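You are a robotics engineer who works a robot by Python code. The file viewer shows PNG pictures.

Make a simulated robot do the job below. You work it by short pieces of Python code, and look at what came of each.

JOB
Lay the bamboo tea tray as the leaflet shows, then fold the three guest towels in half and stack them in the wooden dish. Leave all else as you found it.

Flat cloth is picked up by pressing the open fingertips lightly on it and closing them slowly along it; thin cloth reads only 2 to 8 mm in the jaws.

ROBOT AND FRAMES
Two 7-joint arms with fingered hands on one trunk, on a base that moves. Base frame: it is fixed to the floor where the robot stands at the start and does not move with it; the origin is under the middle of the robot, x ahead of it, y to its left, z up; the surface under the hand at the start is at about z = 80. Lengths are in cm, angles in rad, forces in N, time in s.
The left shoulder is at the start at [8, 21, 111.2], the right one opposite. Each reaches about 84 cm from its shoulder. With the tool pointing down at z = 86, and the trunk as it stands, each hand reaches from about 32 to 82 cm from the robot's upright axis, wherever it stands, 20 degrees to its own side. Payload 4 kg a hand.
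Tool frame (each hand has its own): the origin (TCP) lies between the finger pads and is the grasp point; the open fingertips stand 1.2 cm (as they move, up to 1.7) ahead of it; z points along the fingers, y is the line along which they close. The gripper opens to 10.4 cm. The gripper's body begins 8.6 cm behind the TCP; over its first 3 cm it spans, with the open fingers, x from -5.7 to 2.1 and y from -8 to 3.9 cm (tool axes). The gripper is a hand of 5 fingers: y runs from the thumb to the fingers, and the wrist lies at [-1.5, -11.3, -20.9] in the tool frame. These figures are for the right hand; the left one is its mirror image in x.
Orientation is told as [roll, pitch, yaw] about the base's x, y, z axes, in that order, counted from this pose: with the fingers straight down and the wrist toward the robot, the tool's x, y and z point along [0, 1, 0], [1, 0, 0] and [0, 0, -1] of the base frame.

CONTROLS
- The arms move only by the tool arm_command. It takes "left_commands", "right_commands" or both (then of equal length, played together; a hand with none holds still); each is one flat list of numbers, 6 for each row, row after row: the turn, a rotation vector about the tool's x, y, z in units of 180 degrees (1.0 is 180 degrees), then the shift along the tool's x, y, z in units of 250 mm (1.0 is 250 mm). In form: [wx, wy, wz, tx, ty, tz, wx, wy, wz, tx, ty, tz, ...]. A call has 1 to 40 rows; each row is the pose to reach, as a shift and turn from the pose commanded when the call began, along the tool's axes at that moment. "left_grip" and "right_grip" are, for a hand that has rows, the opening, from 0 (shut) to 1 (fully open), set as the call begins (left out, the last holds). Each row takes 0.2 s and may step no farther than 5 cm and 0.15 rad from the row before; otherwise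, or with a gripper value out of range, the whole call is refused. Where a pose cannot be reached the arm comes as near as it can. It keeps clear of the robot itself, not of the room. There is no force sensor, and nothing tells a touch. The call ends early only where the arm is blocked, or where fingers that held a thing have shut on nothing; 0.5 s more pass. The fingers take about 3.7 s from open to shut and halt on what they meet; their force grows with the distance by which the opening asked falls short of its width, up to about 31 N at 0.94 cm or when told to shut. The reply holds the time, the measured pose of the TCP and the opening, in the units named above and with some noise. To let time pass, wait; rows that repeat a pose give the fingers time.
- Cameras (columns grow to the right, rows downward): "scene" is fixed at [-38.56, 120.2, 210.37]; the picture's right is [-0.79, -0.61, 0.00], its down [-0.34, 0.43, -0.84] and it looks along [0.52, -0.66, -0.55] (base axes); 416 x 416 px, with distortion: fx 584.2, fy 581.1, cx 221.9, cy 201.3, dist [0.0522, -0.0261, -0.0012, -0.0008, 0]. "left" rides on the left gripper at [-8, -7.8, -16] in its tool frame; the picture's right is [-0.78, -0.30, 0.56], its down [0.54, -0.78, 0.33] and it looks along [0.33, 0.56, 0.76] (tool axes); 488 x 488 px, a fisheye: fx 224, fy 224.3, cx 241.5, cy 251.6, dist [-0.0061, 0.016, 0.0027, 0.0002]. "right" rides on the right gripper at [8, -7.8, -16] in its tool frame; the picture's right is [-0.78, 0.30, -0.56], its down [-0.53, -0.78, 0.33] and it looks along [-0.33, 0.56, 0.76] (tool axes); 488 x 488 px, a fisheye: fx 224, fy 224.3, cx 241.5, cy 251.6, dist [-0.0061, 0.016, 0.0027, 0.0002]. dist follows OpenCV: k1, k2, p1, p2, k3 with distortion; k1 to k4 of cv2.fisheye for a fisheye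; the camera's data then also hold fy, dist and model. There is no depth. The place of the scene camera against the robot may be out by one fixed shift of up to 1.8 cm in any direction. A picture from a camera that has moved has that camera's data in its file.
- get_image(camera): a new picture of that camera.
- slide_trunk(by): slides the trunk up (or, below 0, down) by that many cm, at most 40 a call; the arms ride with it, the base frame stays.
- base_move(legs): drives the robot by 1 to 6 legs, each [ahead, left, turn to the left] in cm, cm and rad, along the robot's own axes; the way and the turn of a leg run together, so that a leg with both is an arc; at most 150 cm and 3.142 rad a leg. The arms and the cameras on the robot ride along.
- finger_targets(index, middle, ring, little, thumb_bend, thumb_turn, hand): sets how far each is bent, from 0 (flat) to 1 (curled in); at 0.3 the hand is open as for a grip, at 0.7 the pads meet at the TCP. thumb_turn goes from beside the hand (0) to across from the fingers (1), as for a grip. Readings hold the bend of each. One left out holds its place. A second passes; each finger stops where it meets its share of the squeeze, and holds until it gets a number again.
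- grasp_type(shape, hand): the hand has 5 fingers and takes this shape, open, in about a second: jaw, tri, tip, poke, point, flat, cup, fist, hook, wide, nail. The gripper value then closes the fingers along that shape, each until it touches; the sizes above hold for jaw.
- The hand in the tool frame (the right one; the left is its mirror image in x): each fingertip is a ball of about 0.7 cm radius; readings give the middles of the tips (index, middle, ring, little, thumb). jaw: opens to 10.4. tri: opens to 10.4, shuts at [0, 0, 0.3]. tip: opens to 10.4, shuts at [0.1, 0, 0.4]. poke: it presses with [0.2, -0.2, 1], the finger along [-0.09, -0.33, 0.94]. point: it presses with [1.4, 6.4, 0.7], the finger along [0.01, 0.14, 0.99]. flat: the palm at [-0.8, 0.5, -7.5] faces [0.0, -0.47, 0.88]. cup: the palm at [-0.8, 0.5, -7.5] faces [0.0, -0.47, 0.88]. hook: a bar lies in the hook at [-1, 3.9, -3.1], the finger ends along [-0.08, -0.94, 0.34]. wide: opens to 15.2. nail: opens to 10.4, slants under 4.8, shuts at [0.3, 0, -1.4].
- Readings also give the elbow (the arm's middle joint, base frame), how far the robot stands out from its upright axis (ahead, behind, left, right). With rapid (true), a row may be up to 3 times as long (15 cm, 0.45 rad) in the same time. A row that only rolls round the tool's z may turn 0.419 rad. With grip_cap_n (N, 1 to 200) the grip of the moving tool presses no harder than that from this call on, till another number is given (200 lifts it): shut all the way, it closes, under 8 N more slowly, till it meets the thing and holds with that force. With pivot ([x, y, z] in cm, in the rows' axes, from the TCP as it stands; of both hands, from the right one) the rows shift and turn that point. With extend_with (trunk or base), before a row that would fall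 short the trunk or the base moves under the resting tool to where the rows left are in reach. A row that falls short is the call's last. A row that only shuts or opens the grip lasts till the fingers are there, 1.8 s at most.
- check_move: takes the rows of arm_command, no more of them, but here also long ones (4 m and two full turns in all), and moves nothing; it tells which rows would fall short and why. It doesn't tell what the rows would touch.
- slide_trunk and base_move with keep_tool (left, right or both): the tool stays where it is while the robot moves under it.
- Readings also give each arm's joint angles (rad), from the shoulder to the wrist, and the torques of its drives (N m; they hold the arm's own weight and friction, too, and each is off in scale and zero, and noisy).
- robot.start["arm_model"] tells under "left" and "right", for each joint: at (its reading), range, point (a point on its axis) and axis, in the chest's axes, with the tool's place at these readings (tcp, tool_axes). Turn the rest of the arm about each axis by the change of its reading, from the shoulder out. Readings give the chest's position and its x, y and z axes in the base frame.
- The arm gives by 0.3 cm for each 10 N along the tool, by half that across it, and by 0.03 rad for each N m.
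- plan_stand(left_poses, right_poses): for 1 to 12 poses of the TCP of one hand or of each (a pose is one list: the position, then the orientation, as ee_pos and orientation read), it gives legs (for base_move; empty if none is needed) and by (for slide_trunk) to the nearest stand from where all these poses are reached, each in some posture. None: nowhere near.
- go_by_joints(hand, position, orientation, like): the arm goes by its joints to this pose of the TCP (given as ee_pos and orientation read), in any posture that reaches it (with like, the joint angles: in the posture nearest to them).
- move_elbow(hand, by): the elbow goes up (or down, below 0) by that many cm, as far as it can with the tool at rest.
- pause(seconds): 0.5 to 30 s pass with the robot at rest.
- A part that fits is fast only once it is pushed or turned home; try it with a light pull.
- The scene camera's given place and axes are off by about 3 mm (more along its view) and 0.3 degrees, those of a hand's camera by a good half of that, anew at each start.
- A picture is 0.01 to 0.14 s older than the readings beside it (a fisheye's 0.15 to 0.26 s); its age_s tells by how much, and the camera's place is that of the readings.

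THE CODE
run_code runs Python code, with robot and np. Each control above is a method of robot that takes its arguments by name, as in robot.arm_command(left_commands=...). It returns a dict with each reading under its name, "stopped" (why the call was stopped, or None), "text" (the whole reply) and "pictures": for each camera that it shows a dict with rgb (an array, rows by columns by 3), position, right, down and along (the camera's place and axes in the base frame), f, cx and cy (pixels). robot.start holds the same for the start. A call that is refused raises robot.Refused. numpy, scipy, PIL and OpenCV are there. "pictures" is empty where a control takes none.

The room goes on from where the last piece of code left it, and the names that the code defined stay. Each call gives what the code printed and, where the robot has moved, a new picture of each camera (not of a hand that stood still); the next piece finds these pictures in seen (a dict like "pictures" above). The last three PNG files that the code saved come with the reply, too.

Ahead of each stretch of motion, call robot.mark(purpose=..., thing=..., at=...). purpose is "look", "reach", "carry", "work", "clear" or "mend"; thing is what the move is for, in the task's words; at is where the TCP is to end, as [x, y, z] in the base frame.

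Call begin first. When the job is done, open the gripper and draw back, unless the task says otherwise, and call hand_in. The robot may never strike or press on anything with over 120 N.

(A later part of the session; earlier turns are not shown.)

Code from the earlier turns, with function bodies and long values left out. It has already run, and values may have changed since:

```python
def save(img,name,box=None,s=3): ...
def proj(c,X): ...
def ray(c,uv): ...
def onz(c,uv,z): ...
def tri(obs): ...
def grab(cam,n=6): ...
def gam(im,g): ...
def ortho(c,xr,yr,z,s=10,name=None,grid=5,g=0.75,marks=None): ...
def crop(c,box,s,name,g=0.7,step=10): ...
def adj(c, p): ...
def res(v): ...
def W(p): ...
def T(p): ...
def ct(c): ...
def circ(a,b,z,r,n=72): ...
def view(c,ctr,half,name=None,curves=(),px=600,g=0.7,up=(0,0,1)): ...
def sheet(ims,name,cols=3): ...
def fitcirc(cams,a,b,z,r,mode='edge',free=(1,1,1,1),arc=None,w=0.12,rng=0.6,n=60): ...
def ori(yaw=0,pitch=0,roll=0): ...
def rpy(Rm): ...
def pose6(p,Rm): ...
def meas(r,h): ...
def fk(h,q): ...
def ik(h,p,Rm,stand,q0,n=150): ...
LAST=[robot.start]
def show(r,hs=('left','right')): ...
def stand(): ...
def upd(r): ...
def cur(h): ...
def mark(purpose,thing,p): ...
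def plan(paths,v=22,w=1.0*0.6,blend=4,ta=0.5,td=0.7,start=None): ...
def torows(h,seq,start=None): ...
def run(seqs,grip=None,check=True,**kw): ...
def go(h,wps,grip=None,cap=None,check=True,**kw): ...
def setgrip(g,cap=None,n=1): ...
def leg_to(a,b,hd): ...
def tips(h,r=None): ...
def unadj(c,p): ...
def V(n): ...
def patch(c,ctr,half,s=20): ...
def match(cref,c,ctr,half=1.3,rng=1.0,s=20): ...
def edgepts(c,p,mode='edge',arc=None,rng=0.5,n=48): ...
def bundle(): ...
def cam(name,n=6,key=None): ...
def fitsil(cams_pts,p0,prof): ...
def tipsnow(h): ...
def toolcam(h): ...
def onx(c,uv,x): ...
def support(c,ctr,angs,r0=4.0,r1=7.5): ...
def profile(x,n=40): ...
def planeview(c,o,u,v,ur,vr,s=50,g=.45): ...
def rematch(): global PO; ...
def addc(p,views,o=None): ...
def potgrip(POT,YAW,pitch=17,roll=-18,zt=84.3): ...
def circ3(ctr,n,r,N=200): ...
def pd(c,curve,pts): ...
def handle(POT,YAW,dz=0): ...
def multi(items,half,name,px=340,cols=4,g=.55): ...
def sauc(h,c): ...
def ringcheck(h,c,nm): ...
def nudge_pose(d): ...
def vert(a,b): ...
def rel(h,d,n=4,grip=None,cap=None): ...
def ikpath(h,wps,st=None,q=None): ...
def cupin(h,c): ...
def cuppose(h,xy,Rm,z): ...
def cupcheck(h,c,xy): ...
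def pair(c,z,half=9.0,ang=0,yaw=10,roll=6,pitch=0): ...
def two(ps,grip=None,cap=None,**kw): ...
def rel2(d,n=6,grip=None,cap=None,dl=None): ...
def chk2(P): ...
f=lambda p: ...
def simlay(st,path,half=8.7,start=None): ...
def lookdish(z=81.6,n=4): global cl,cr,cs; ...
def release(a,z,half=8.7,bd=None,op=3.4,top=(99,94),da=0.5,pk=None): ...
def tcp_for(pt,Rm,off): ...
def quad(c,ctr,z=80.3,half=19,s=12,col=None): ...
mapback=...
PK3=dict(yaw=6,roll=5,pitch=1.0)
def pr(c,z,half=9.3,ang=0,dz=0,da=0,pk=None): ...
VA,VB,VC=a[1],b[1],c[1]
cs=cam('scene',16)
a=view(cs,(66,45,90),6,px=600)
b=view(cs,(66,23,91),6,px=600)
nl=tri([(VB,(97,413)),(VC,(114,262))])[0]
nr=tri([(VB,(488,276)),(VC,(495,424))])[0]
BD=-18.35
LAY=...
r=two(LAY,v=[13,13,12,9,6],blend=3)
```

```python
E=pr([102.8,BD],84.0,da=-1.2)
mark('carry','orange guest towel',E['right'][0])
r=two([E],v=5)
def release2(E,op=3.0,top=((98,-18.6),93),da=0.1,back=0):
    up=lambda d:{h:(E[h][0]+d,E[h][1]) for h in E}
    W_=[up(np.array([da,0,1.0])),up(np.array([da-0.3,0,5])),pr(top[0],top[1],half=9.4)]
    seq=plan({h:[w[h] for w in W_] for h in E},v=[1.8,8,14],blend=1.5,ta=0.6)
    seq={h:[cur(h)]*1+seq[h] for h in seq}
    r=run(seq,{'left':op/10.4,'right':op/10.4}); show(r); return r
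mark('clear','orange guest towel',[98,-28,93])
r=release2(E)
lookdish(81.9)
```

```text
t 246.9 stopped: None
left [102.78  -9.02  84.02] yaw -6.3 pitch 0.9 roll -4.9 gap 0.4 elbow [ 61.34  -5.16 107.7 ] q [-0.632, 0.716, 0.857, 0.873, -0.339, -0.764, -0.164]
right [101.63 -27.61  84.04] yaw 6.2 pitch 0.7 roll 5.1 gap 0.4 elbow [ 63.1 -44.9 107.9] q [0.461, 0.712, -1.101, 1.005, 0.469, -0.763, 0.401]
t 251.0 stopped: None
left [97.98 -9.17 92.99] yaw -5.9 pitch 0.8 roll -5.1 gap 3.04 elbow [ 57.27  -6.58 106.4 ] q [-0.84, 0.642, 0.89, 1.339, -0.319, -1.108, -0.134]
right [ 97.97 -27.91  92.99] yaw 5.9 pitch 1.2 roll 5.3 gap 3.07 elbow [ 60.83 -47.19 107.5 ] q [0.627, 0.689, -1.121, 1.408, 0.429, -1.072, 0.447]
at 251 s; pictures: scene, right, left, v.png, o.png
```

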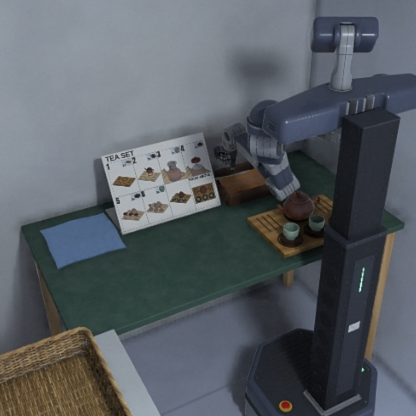

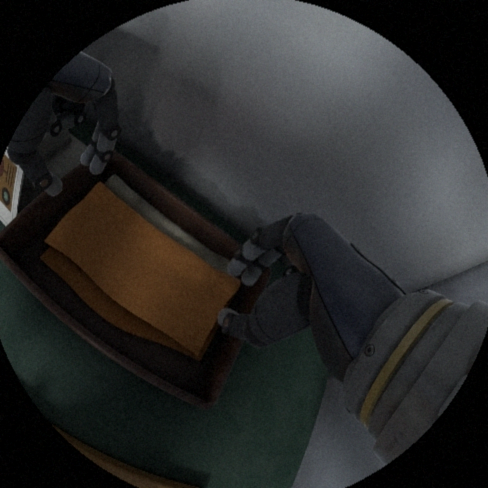

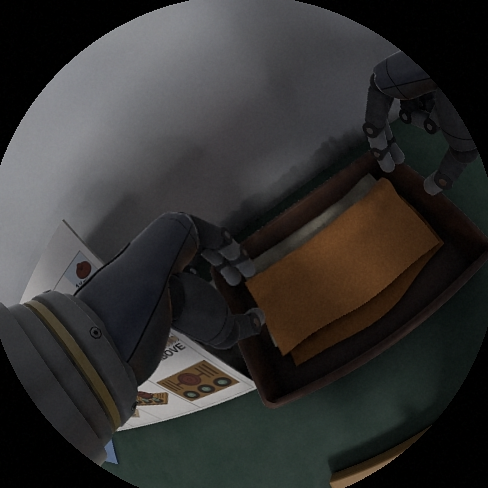

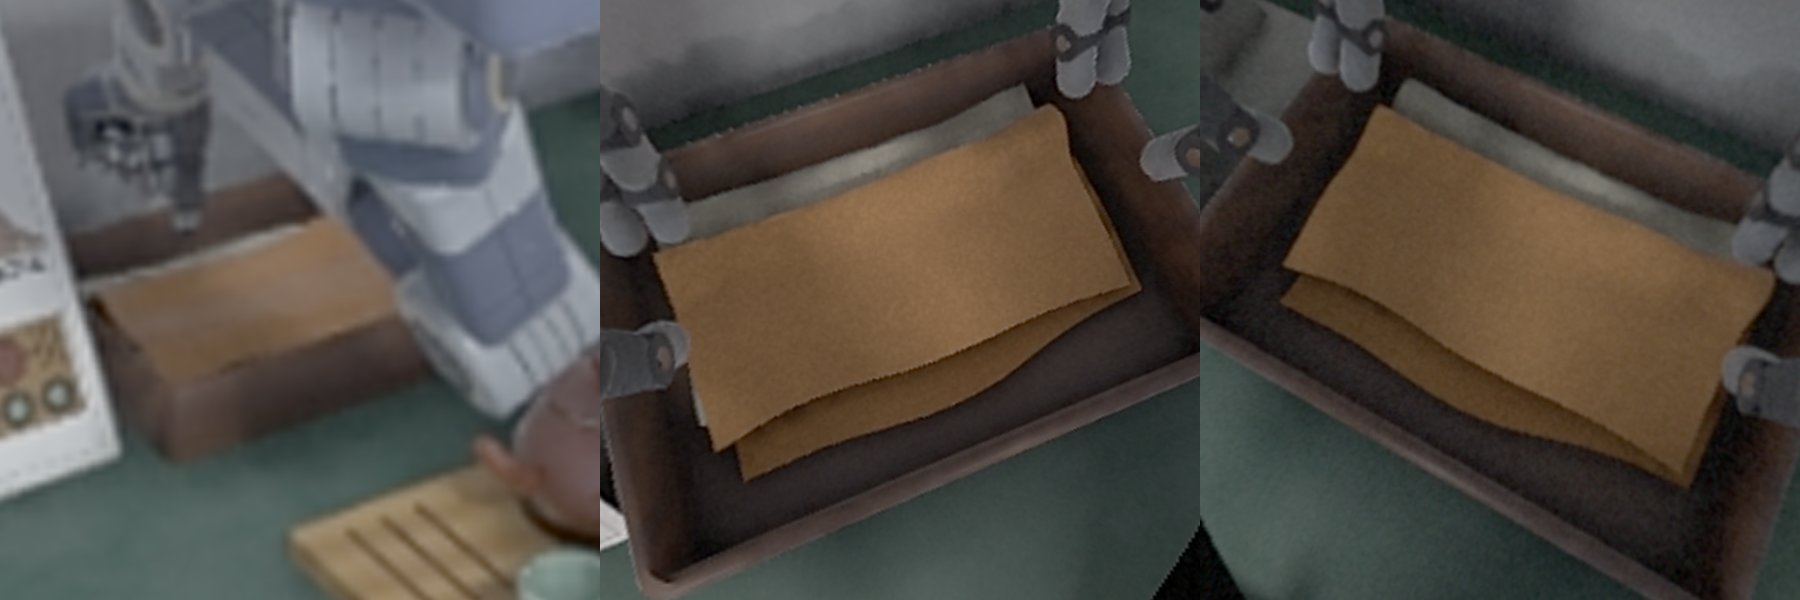

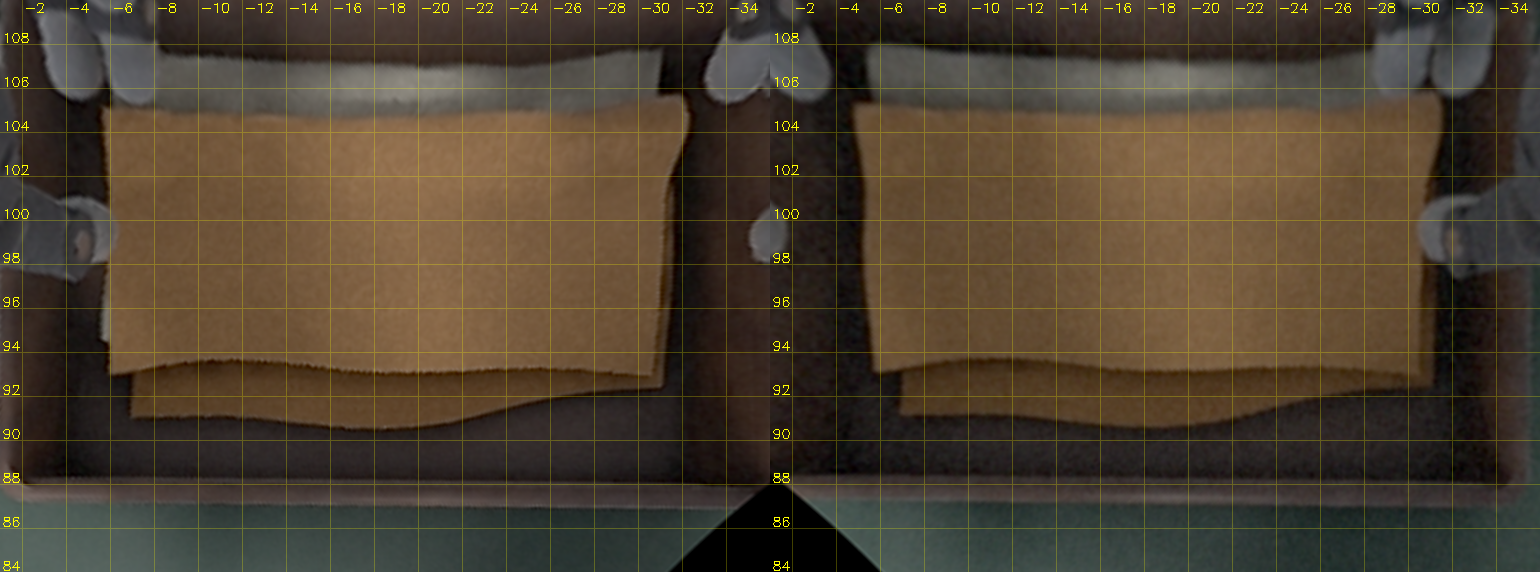

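```python
cs=cam('scene',10); cl=cam('left',8); cr=cam('right',8)
o1=ortho(cl,(83,112),(-38,2),85.5,s=19,grid=2,g=0.55); o2=ortho(cr,(83,112),(-38,2),85.5,s=19,grid=2,g=0.55)
sheet([o1,o2],'o.png',2)
b=view(cl,(98,-18.5,82),17,px=800,g=0.55); c=view(cr,(98,-18.5,82),17,px=800,g=0.55); sheet([b,c],'v.png',2); VB,VC=b[1],c[1]
```

```text
at 251 s; pictures: o.png, v.png
```

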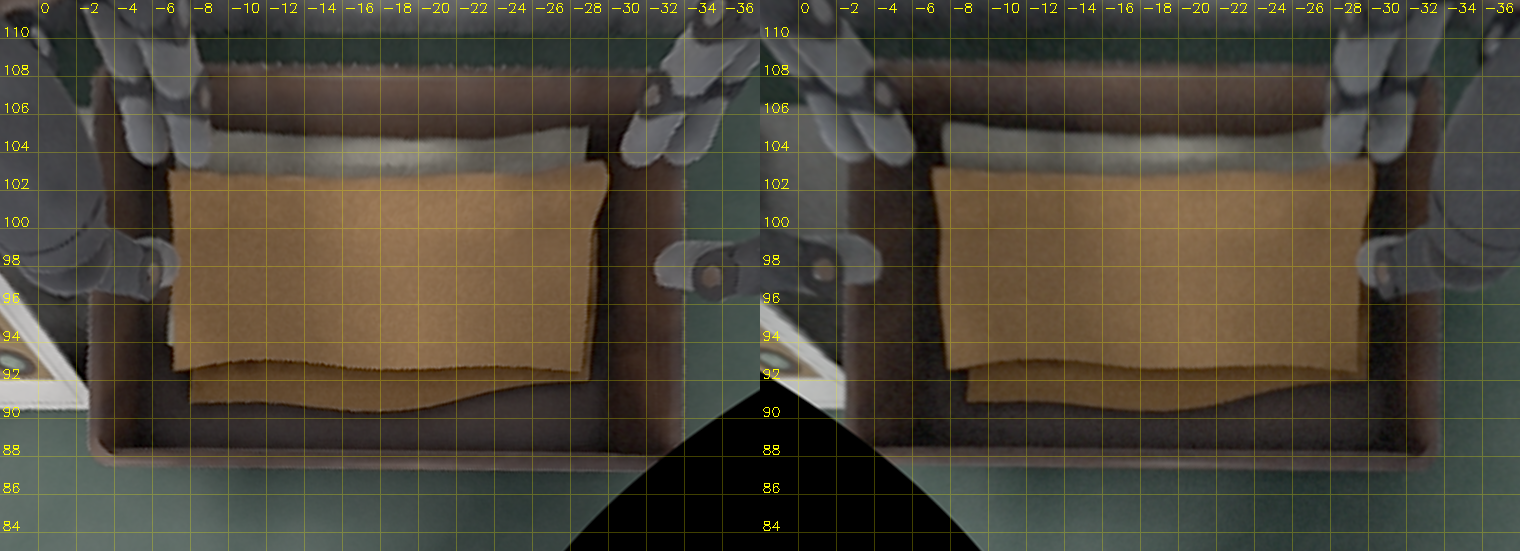

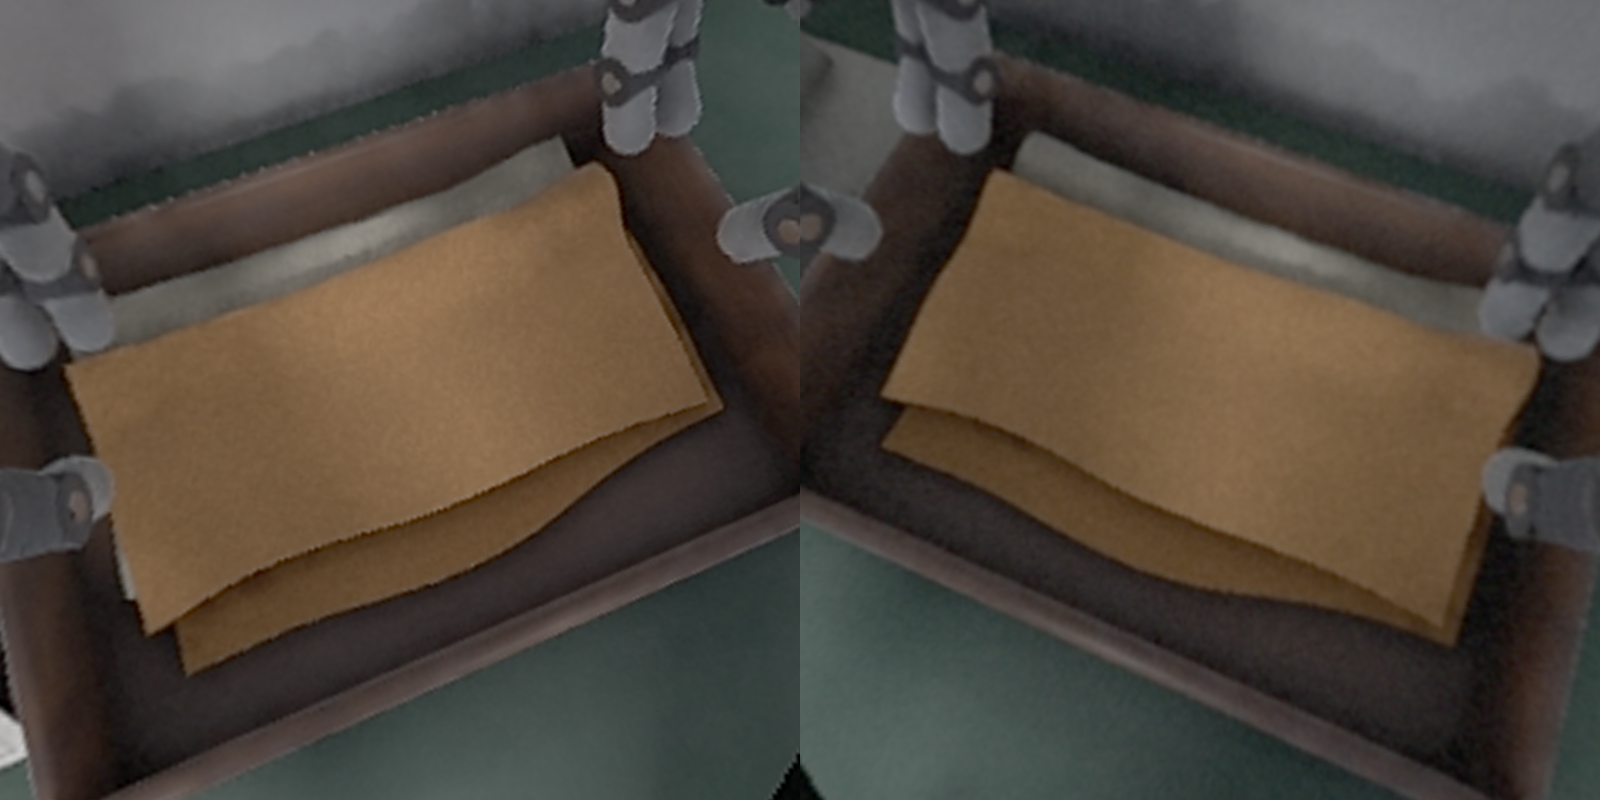

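```python
for n,p,q in [('topL',(146,636),(81,397)),('botL',(188,677),(82,445)),('topR',(707,403),(642,627)),('botR',(723,406),(653,648)),('foldL',(66,367),(195,169)),('foldR',(600,162),(735,350))]: print(n,tri([(VB,p),(VC,q)]))
s0=stand()
for tgt in [(40,30,0),(40,30,15),(38,32,20),(40,33,25),(42,34,10)]:
    print('---',tgt)
    H=mapback(pair([95.5,56.2],92,half=8.8,**PK3),tgt,s0); G=mapback(pair([95.5,56.2],81.4,half=8.8,**PK3),tgt,s0)
    for h in ('left','right'): ikpath(h,[H[h],G[h]])
```

```text
topL (array([92.96, -6.04, 82.3 ]), [0.03, 0.03])
botL (array([91.08, -7.01, 82.03]), [0.12, 0.12])
topR (array([ 92.92, -30.5 ,  81.95]), [0.06, 0.06])
botR (array([ 92.46, -31.16,  81.76]), [0.04, 0.04])
foldL (array([103.51,  -6.65,  84.72]), [0.09, 0.09])
foldR (array([103.68, -30.13,  85.16]), [0.04, 0.04])
--- (40, 30, 0)
left [94.59 20.9  92.  ] err 0.0 q [-0.13  0.65  0.98  1.33  0.04 -1.36 -0.92] elbow [ 63.9    3.23 106.75] wrist [ 83.31  25.45 112.51]
left [94.59 20.9  81.4 ] err 0.0 q [-0.08  0.58  1.02  1.04  0.13 -1.07 -1.06] elbow [ 62.34   4.24 105.58] wrist [ 83.32  25.46 101.91]
right [94.53  3.3  92.  ] err 0.0 q [-0.36  0.95 -1.03  0.85  0.23 -1.09  1.14] elbow [ 69.74 -28.05 113.1 ] wrist [ 83.22  -1.19 112.52]
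right [94.53  3.3  81.4 ] err 0.0 q [-0.52  0.91 -1.04  0.45  0.19 -0.75  1.24] elbow [ 67.64 -24.82 112.07] wrist [ 83.22  -1.19 101.92]
--- (40, 30, 15)
left [101.71   5.31  92.  ] err 0.0 q [-0.32  0.77  0.87  1.1  -0.02 -1.24 -0.84] elbow [ 65.25  -0.57 108.73] wrist [ 91.99  12.64 112.51]
left [101.71   5.31  81.4 ] err 0.0 q [-0.24  0.72  0.9   0.77  0.05 -0.93 -0.98] elbow [ 64.79   1.28 107.8 ] wrist [ 92.    12.64 101.91]
right [ 97.09 -11.67  92.  ] err 0.0 q [ 0.03  0.79 -1.05  1.17  0.11 -1.24  1.16] elbow [ 67.23 -37.13 109.42] wrist [ 85.01 -13.07 112.52]
right [ 97.09 -11.67  81.4 ] err 0.0 q [-0.06  0.72 -1.08  0.86  0.02 -0.94  1.29] elbow [ 65.84 -35.4  108.08] wrist [ 85.01 -13.07 101.92]
--- (38, 32, 20)
left [104.33  -2.79  92.  ] err 0.0 q [-0.39  0.85  0.82  0.92 -0.07 -1.13 -0.77] elbow [ 66.33  -2.45 110.44] wrist [ 95.29   5.35 112.51]
left [104.33  -2.79  81.4 ] err 0.0 q [-0.28  0.82  0.84  0.55 -0.02 -0.81 -0.9 ] elbow [ 66.8    0.01 109.89] wrist [ 95.29   5.35 101.91]
right [ 98.26 -19.31  92.  ] err 0.0 q [ 0.22  0.73 -1.05  1.26  0.09 -1.24  1.09] elbow [ 65.11 -40.77 108.28] wrist [ 86.09 -19.66 112.52]
right [ 98.26 -19.31  81.4 ] err 0.0 q [ 0.15  0.65 -1.08  0.96 -0.01 -0.94  1.21] elbow [ 63.8  -39.19 106.94] wrist [ 86.09 -19.66 101.92]
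--- (40, 33, 25)
left [102.82  -8.59  92.  ] err 0.0 q [-0.5   0.84  0.8   0.94 -0.06 -1.13 -0.74] elbow [ 64.91  -4.24 110.08] wrist [ 94.52   0.31 112.51]
left [102.82  -8.59  81.4 ] err 0.0 q [-0.39  0.81  0.82  0.58 -0.01 -0.81 -0.87] elbow [ 65.53  -2.   109.52] wrist [ 94.52   0.31 101.91]
right [ 95.32 -24.51  92.  ] err 0.0 q [ 0.41  0.6  -1.08  1.44  0.01 -1.31  1.07] elbow [ 60.91 -42.94 106.08] wrist [ 83.18 -23.79 112.52]
right [ 95.32 -24.51  81.4 ] err 0.0 q [ 0.38  0.52 -1.13  1.16 -0.1  -1.01  1.18] elbow [ 59.18 -41.68 104.82] wrist [ 83.18 -23.79 101.92]
--- (42, 34, 10)
left [97.12  7.13 92.  ] err 0.0 q [-0.42  0.62  0.93  1.34  0.02 -1.3  -0.77] elbow [ 61.3   -1.01 106.15] wrist [ 86.8   13.57 112.51]
left [97.12  7.13 81.4 ] err 0.0 q [-0.37  0.55  0.97  1.05  0.12 -1.   -0.9 ] elbow [ 60.02   0.28 105.08] wrist [ 86.8   13.57 101.91]
right [ 94.  -10.2  92. ] err 0.0 q [ 0.06  0.73 -1.09  1.28  0.09 -1.26  1.12] elbow [ 65.95 -37.67 108.35] wrist [ 82.08 -12.65 112.52]
right [ 94.  -10.2  81.4] err 0.0 q [-0.01  0.65 -1.12  0.99 -0.01 -0.96  1.25] elbow [ 64.29 -36.36 106.93] wrist [ 82.08 -12.65 101.92]
at 251 s; pictures: none, as the robot has not moved
```

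```python
def pb(a,z,bl=64.85,br=48.4,al=0,ar=0,pl=2.0,prr=0.8):
    return {'left':(np.array([a+al,bl,z]),ori(-5,pl,-12)),'right':(np.array([a+ar,br,z]),ori(5,prr,0))}
tgt=(40,31,12); s0=stand()
H=mapback(pb(81,94,bl=65.6,br=47.8),tgt,s0); M=pr([87,-16],97,half=9.3)
print(H['left'][0],H['right'][0])
mark('reach','blue guest towel',[81,47.8,94])
r=two([M,H],grip=7.5/10.4,v=22,blend=6)
r=upd(robot.base_move(legs=[leg_to(*tgt)])); show(r); print(stand(), r['stopped'])
cs=cam('scene',3); cl=cam('left',5); cr=cam('right',5)
o1=ortho(cl,(78,114),(37,74),80.3,s=20,grid=2,g=0.7); o2=ortho(cr,(78,114),(37,74),80.3,s=20,grid=2,g=0.7)
sheet([o1,o2],'o.png',2)
b=view(cl,(99,42,93),18,px=700); c=view(cr,(99,42,93),18,px=700); sheet([b,c],'v.png',2); VB,VC=b[1],c[1]
```

```text
[86.36 11.24 94.  ] [82.6  -6.16 94.  ]
t 254.1 stopped: None
left [86.38 11.29 93.85] yaw -17.1 pitch 2.2 roll -12.0 gap 7.26 elbow [ 56.12   0.65 103.2 ] q [-0.461, 0.401, 1.131, 1.707, 0.305, -1.625, -0.857]
right [82.53 -6.2  93.84] yaw -6.9 pitch 0.8 roll -0.3 gap 7.39 elbow [ 64.28 -34.49 106.6 ] q [-0.129, 0.639, -1.138, 1.529, -0.072, -1.665, 1.328]
t 257.4 stopped: None
left [81.28 64.88 93.9 ] yaw -5.0 pitch 2.2 roll -12.1 gap 7.26 elbow [ 53.99  48.07 103.2 ] q [-0.459, 0.403, 1.129, 1.707, 0.304, -1.627, -0.857]
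right [81.15 46.99 93.84] yaw 5.2 pitch 0.8 roll -0.4 gap 7.39 elbow [ 69.33  15.49 106.6 ] q [-0.129, 0.639, -1.138, 1.529, -0.072, -1.665, 1.328]
(np.float64(40.577509334763604), np.float64(30.519202744946874), np.float64(11.898139876896618), 131.15) None
at 257 s; pictures: scene, right, left, o.png, v.png
```

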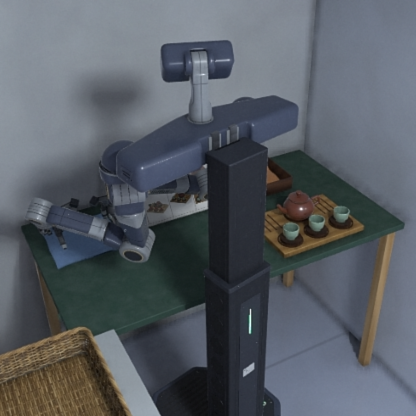

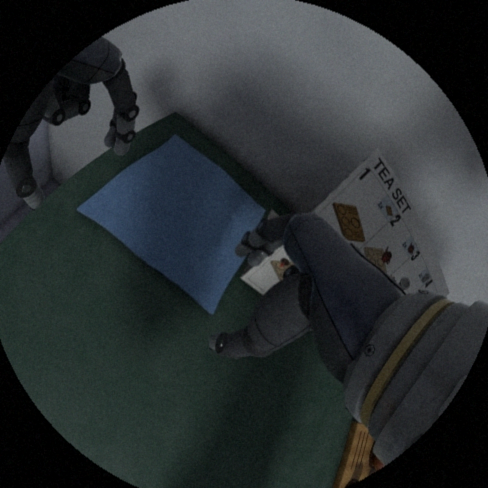

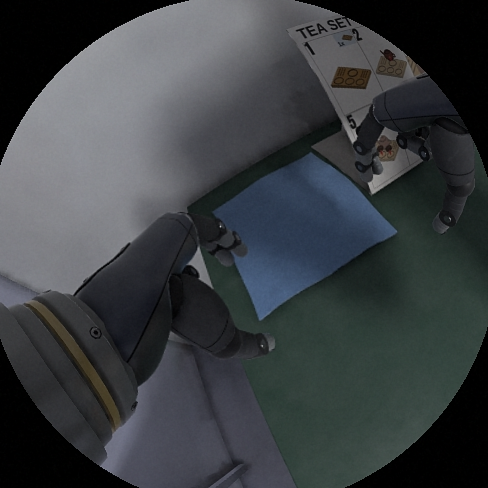

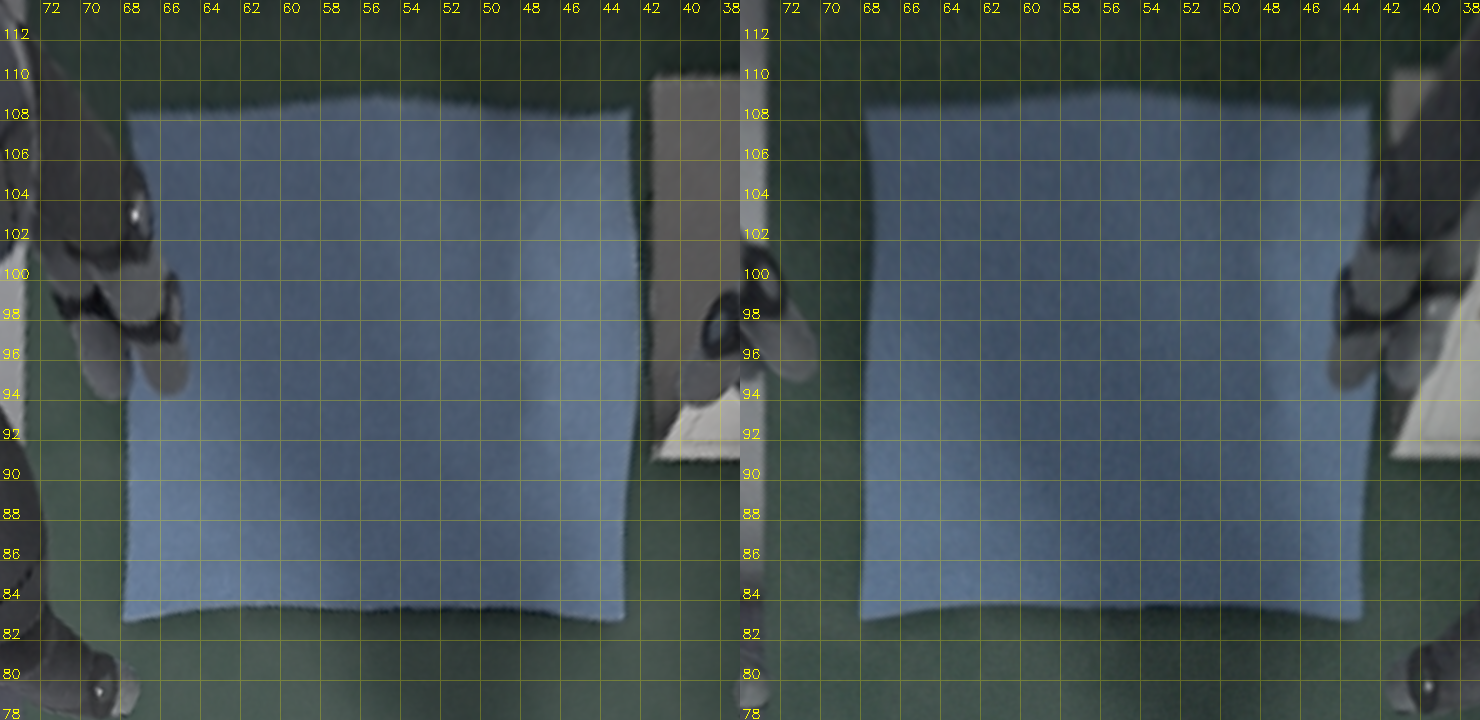

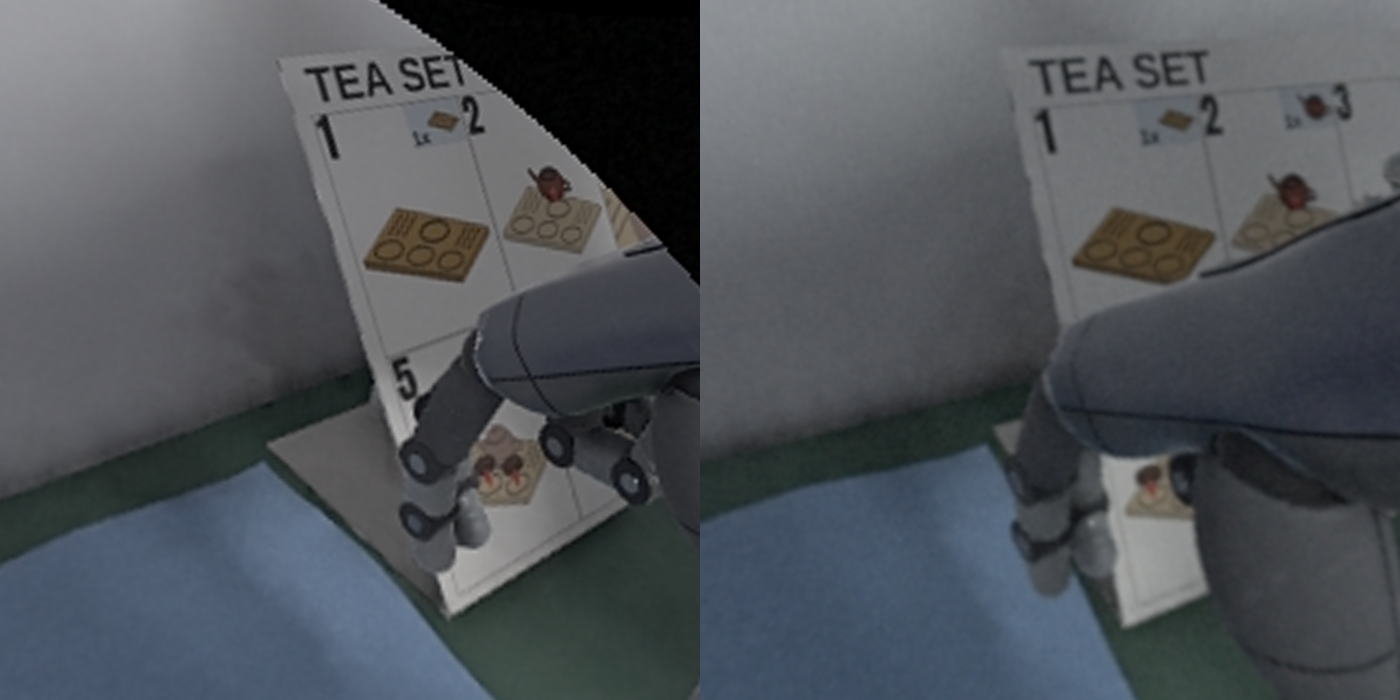

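```python
print(tri([(VB,(278,58)),(VC,(302,48))]),tri([(VB,(447,617)),(VC,(423,629))]),tri([(VB,(267,443)),(VC,(295,427))]))
Gp=pb(95.9,81.15,bl=64.9,br=48.4)
for h in ('left','right'):
    ikpath(h,[pb(90,89,bl=65.1,br=48.4)[h],Gp[h]])
    print(Gp[h][0]+Gp[h][1]@np.array([8 if h=='right' else -8,-7.8,-16]))
print(LAST[0]['left_fingertips'],LAST[0]['right_fingertips'])
for h in ('left','right'): print(Gp[h][0]+np.array(LAST[0][h+'_fingertips'])@Gp[h][1].T)
```

```text
(array([105.88,  41.44, 106.47]), [0.13, 0.13]) (array([90.79, 41.74, 80.85]), [0.02, 0.02]) (array([109.93,  41.38,  80.55]), [0.06, 0.06])
left [90.  65.1 89. ] err 0.0 q [-0.34  0.59  1.04  1.3   0.16 -1.36 -0.92] elbow [ 59.3   49.03 105.62] wrist [ 78.51  71.94 108.75]
left [95.9  64.9  81.15] err 0.0 q [-0.17  0.72  0.99  0.78  0.11 -1.02 -1.03] elbow [ 62.85  51.98 107.84] wrist [ 84.41  71.74 100.9 ]
[87.14 61.15 98.18]
right [90.  48.4 89. ] err 0.0 q [-0.14  0.73 -1.08  1.16  0.01 -1.34  1.28] elbow [ 71.37  16.73 108.32] wrist [ 78.54  45.9  109.77]
right [95.9  48.4  81.15] err 0.0 q [-0.26  0.8  -1.05  0.69  0.05 -0.98  1.3 ] elbow [ 72.01  19.65 109.71] wrist [ 84.44  45.89 101.92]
[87.21 55.67 97.04]
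[[-0.96, 4.38, 0.38], [0.78, 4.44, 0.4], [2.5, -0.74, -5.5], [3.59, -0.8, -6.25], [0.02, -4.45, 0.31]] [[0.92, 4.36, 0.44], [-0.94, 4.36, 0.38], [-2.55, -0.66, -5.54], [-3.59, -0.81, -6.2], [0.02, -4.62, 0.24]]
[[100.18  63.5   81.13]
 [100.4   65.19  80.75]
 [ 95.31  68.55  85.98]
 [ 95.34  69.78  86.49]
 [ 91.48  65.24  80.69]]
[[100.17  49.7   80.77]
 [100.33  47.84  80.83]
 [ 95.39  45.8   86.68]
 [ 95.32  44.75  87.34]
 [ 91.3   48.02  80.85]]
at 257 s; pictures: none, as the robot has not moved
```

```python
def pb2(a,z,dz=0): 
    P=pb(a,z,bl=65.0,br=48.5,pl=1.55,prr=0.9); P['left']=(P['left'][0]+[0,0,dz],P['left'][1]); return P
mark('reach','blue guest towel',[95.9,48.5,81.2])
r=two([pb2(90,89.5),pb2(95.9,83.6),pb2(95.9,81.13,0.08)],v=[16,12,5],blend=2)
print(tips('left'),tips('right'))
cl=cam('left',3); cr=cam('right',3)
b=view(cl,(96,46,85),10,px=600); c=view(cr,(96,64,83),10,px=600); sheet([c,b],'v.png',2)
```

```text
t 260.2 stopped: None
left [96.01 64.95 81.49] yaw -5.0 pitch 1.6 roll -11.9 gap 7.52 elbow [ 62.8   51.87 107.9 ] q [-0.157, 0.721, 0.974, 0.787, 0.11, -1.03, -1.019]
right [95.99 48.48 81.4 ] yaw 5.2 pitch 1.0 roll 0.0 gap 7.36 elbow [ 71.84  19.51 109.6 ] q [-0.271, 0.806, -1.028, 0.691, 0.033, -0.984, 1.295]
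[[100.29  63.56  81.44]
 [100.5   65.24  81.06]
 [ 95.45  68.6   86.33]
 [ 95.48  69.82  86.84]
 [ 91.48  65.31  81.12]] [[100.26  49.79  81.03]
 [100.42  47.94  81.09]
 [ 95.47  45.88  86.93]
 [ 95.4   44.82  87.59]
 [ 91.47  47.97  80.97]]
at 260 s; pictures: scene, right, left, v.png
```

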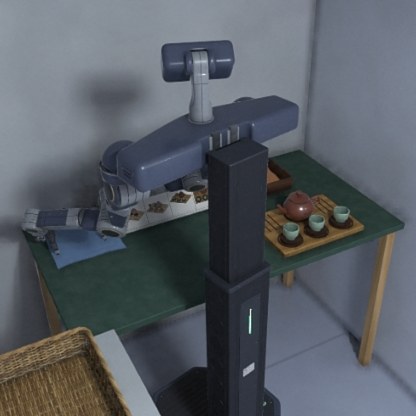

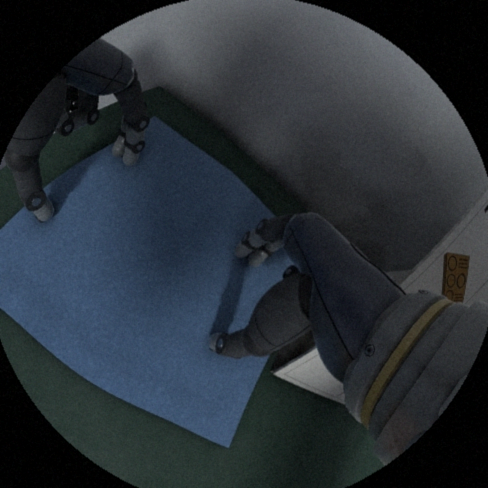

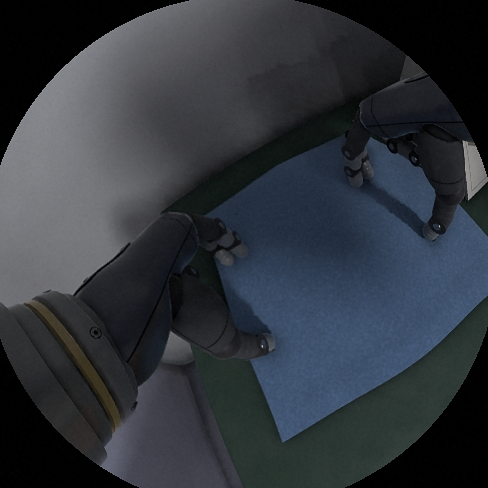

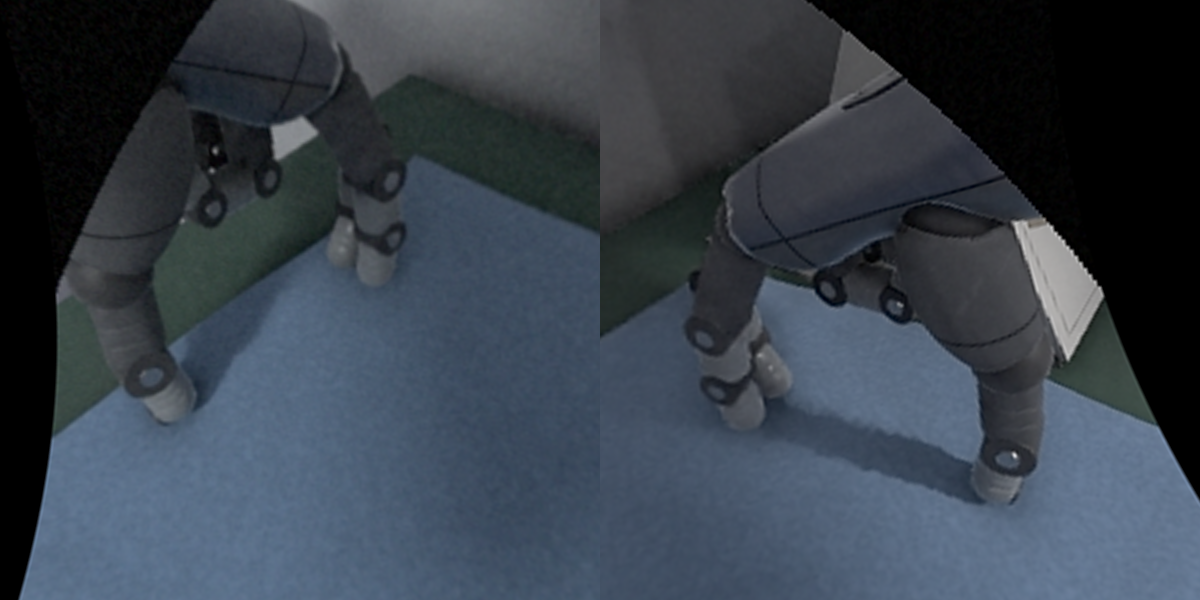

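```python
mark('work','blue guest towel',[95.9,48.5,81.3])
r=setgrip({'left':0,'right':0},cap=19,n=12)
print(r['left_fingertips'],r['right_fingertips']); print(tips('left'),tips('right'))
cl=cam('left',4); cr=cam('right',4)
o1=ortho(cl,(78,114),(37,74),80.3,s=20,grid=2,g=0.7); o2=ortho(cr,(78,114),(37,74),80.3,s=20,grid=2,g=0.7)
sheet([o1,o2],'o.png',2)
b=view(cl,cur('right')[0],7,px=600,g=0.6); c=view(cr,cur('left')[0],7,px=600,g=0.6); sheet([c,b],'v.png',2)
```

```text
t 266.3 stopped: None
left [96.02 64.86 81.42] yaw -5.1 pitch 1.7 roll -12.0 gap 1.42 elbow [ 62.71  51.83 107.8 ] q [-0.159, 0.719, 0.974, 0.789, 0.115, -1.031, -1.021]
right [96.1  48.53 81.48] yaw 5.1 pitch 1.1 roll 0.1 gap 0.0 elbow [ 71.84  19.51 109.6 ] q [-0.269, 0.806, -1.028, 0.695, 0.031, -0.984, 1.297]
[[-0.61, -0.29, 0.17], [0.87, 2.14, 0.26], [2.55, -0.36, -6.49], [3.7, -0.58, -7.07], [0.08, -0.91, 0.0]] [[0.83, -0.6, 0.12], [-0.94, -0.49, 0.23], [-2.59, -0.41, -6.54], [-3.64, -0.51, -7.01], [0.05, -2.31, 0.34]]
[[95.67 64.25 81.37]
 [98.23 65.46 81.05]
 [95.83 68.73 87.23]
 [95.71 69.99 87.55]
 [95.12 65.02 81.38]] [[95.43 49.3  81.35]
 [95.7  47.55 81.24]
 [95.8  45.89 88.01]
 [95.78 44.83 88.47]
 [93.8  48.38 81.1 ]]
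at 266 s; pictures: scene, right, left, o.png, v.png
```

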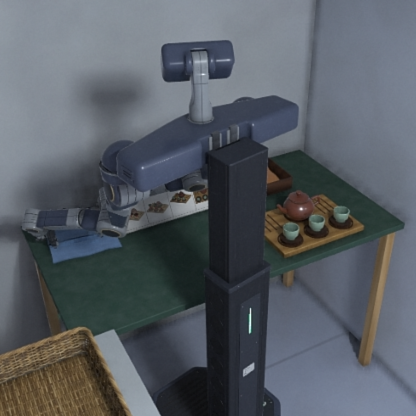

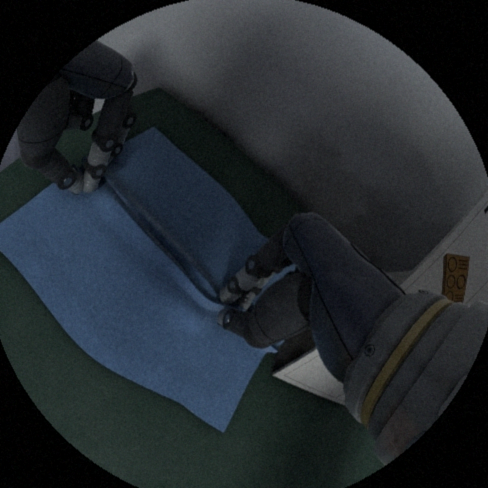

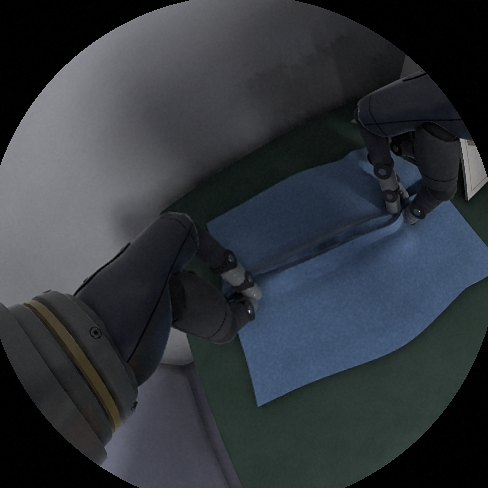

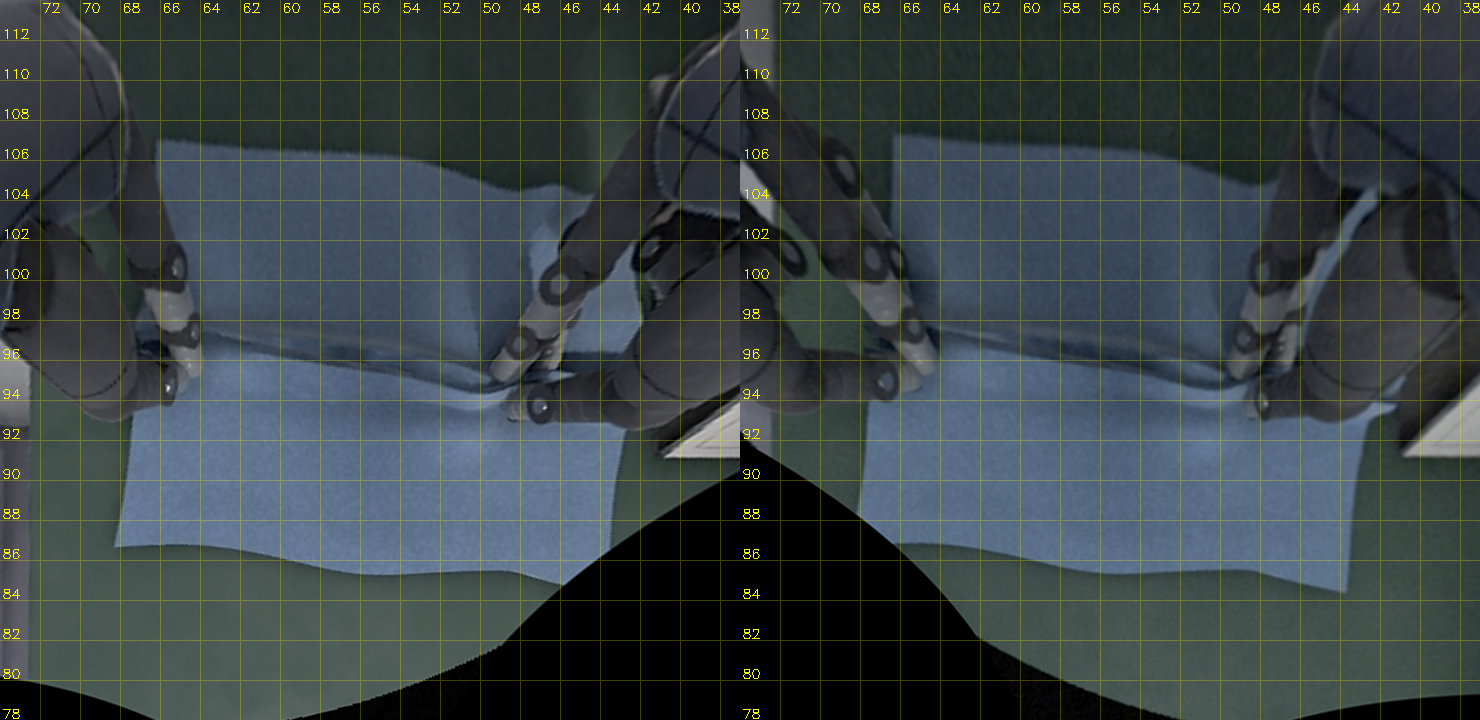

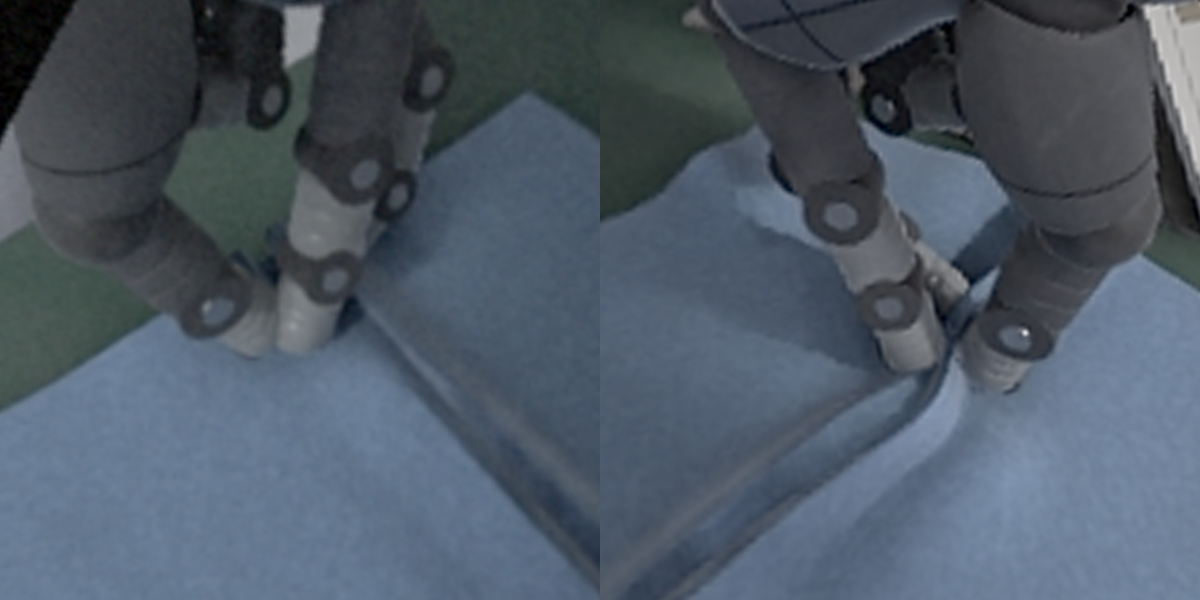

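```python
r=rel('left',[0,0,0.15],n=5,grip=0.0,cap=24)
print(r['left_fingertips'],tips('left'))
cl=cam('left',4); cr=cam('right',5)
b=view(cl,cur('left')[0],5,px=600,g=0.6); c=view(cr,cur('left')[0],5,px=600,g=0.6); d=view(cr,cur('right')[0]+[-1.5,0,0],5,px=600,g=0.6); sheet([b,c,d],'v.png',3)
```

```text
t 267.8 stopped: None
left [95.89 64.89 81.44] yaw -5.1 pitch 1.5 roll -12.0 gap 0.76 elbow [ 62.66  51.7  107.8 ] q [-0.162, 0.716, 0.974, 0.796, 0.113, -1.035, -1.018]
[[-0.82, -0.46, 0.09], [0.88, 1.72, 0.09], [2.55, -0.36, -6.49], [3.7, -0.58, -7.07], [0.16, -0.07, -0.39]] [[95.36 64.12 81.51]
 [97.69 65.58 81.21]
 [95.73 68.77 87.24]
 [95.61 70.03 87.57]
 [95.84 65.14 81.79]]
at 268 s; pictures: scene, left, v.png
```

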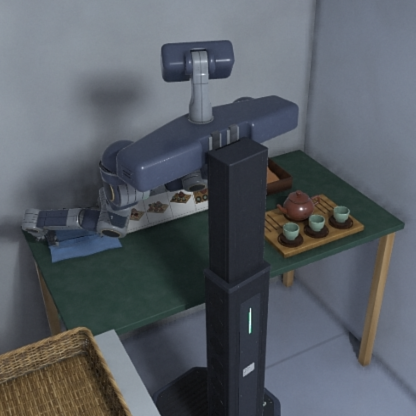

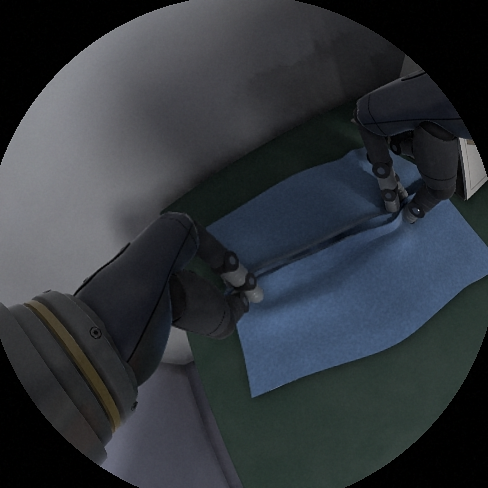

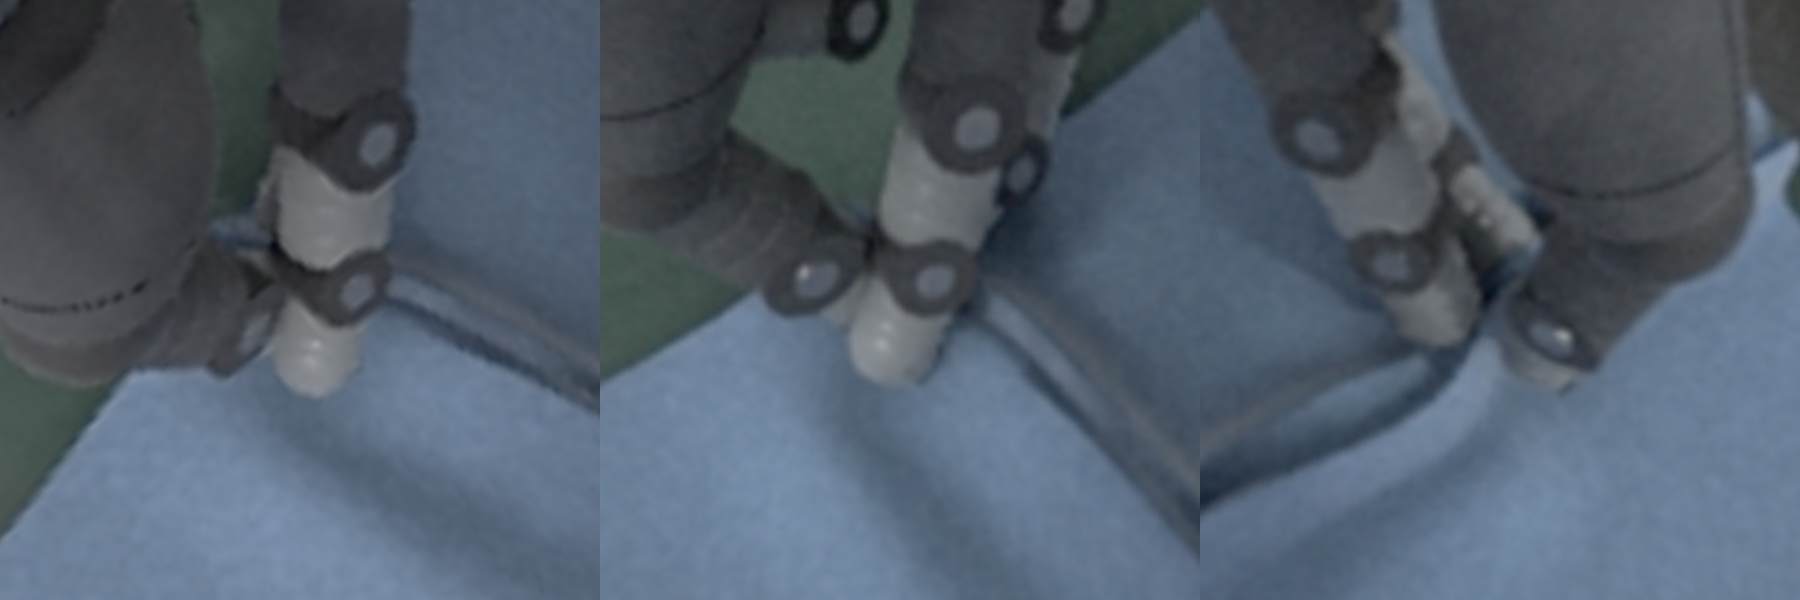

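```python
mark('work','blue guest towel',[95.4,48.6,85.5])
r=rel2([-0.5,0.1,4.3],n=6,dl=[-0.5,0,4.1])
print(r['left_fingertips'],r['right_fingertips'])
cl=cam('left',4); cr=cam('right',4)
o1=ortho(cl,(78,114),(37,74),80.3,s=20,grid=2,g=0.7); o2=ortho(cr,(78,114),(37,74),80.3,s=20,grid=2,g=0.7)
sheet([o1,o2],'o.png',2)
b=view(cl,cur('right')[0],7,px=600,g=0.6); c=view(cr,cur('left')[0],7,px=600,g=0.6); sheet([c,b],'v.png',2)
```

```text
t 269.5 stopped: None
left [95.4  64.96 85.46] yaw -5.1 pitch 1.5 roll -12.0 gap 0.69 elbow [ 62.33  50.69 107.6 ] q [-0.218, 0.705, 0.962, 0.97, 0.105, -1.168, -0.944]
right [95.46 48.6  85.41] yaw 5.1 pitch 1.0 roll -0.1 gap 0.0 elbow [ 72.23  18.37 109.5 ] q [-0.211, 0.803, -1.016, 0.869, 0.033, -1.126, 1.244]
[[-0.67, -0.54, 0.1], [0.97, 1.61, 0.05], [2.55, -0.36, -6.49], [3.7, -0.58, -7.07], [0.16, -0.01, -0.28]] [[0.83, -0.6, 0.12], [-0.96, -0.41, 0.27], [-2.59, -0.41, -6.54], [-3.64, -0.51, -7.01], [0.05, -2.31, 0.34]]
at 271 s; pictures: scene, right, left, o.png, v.png
```

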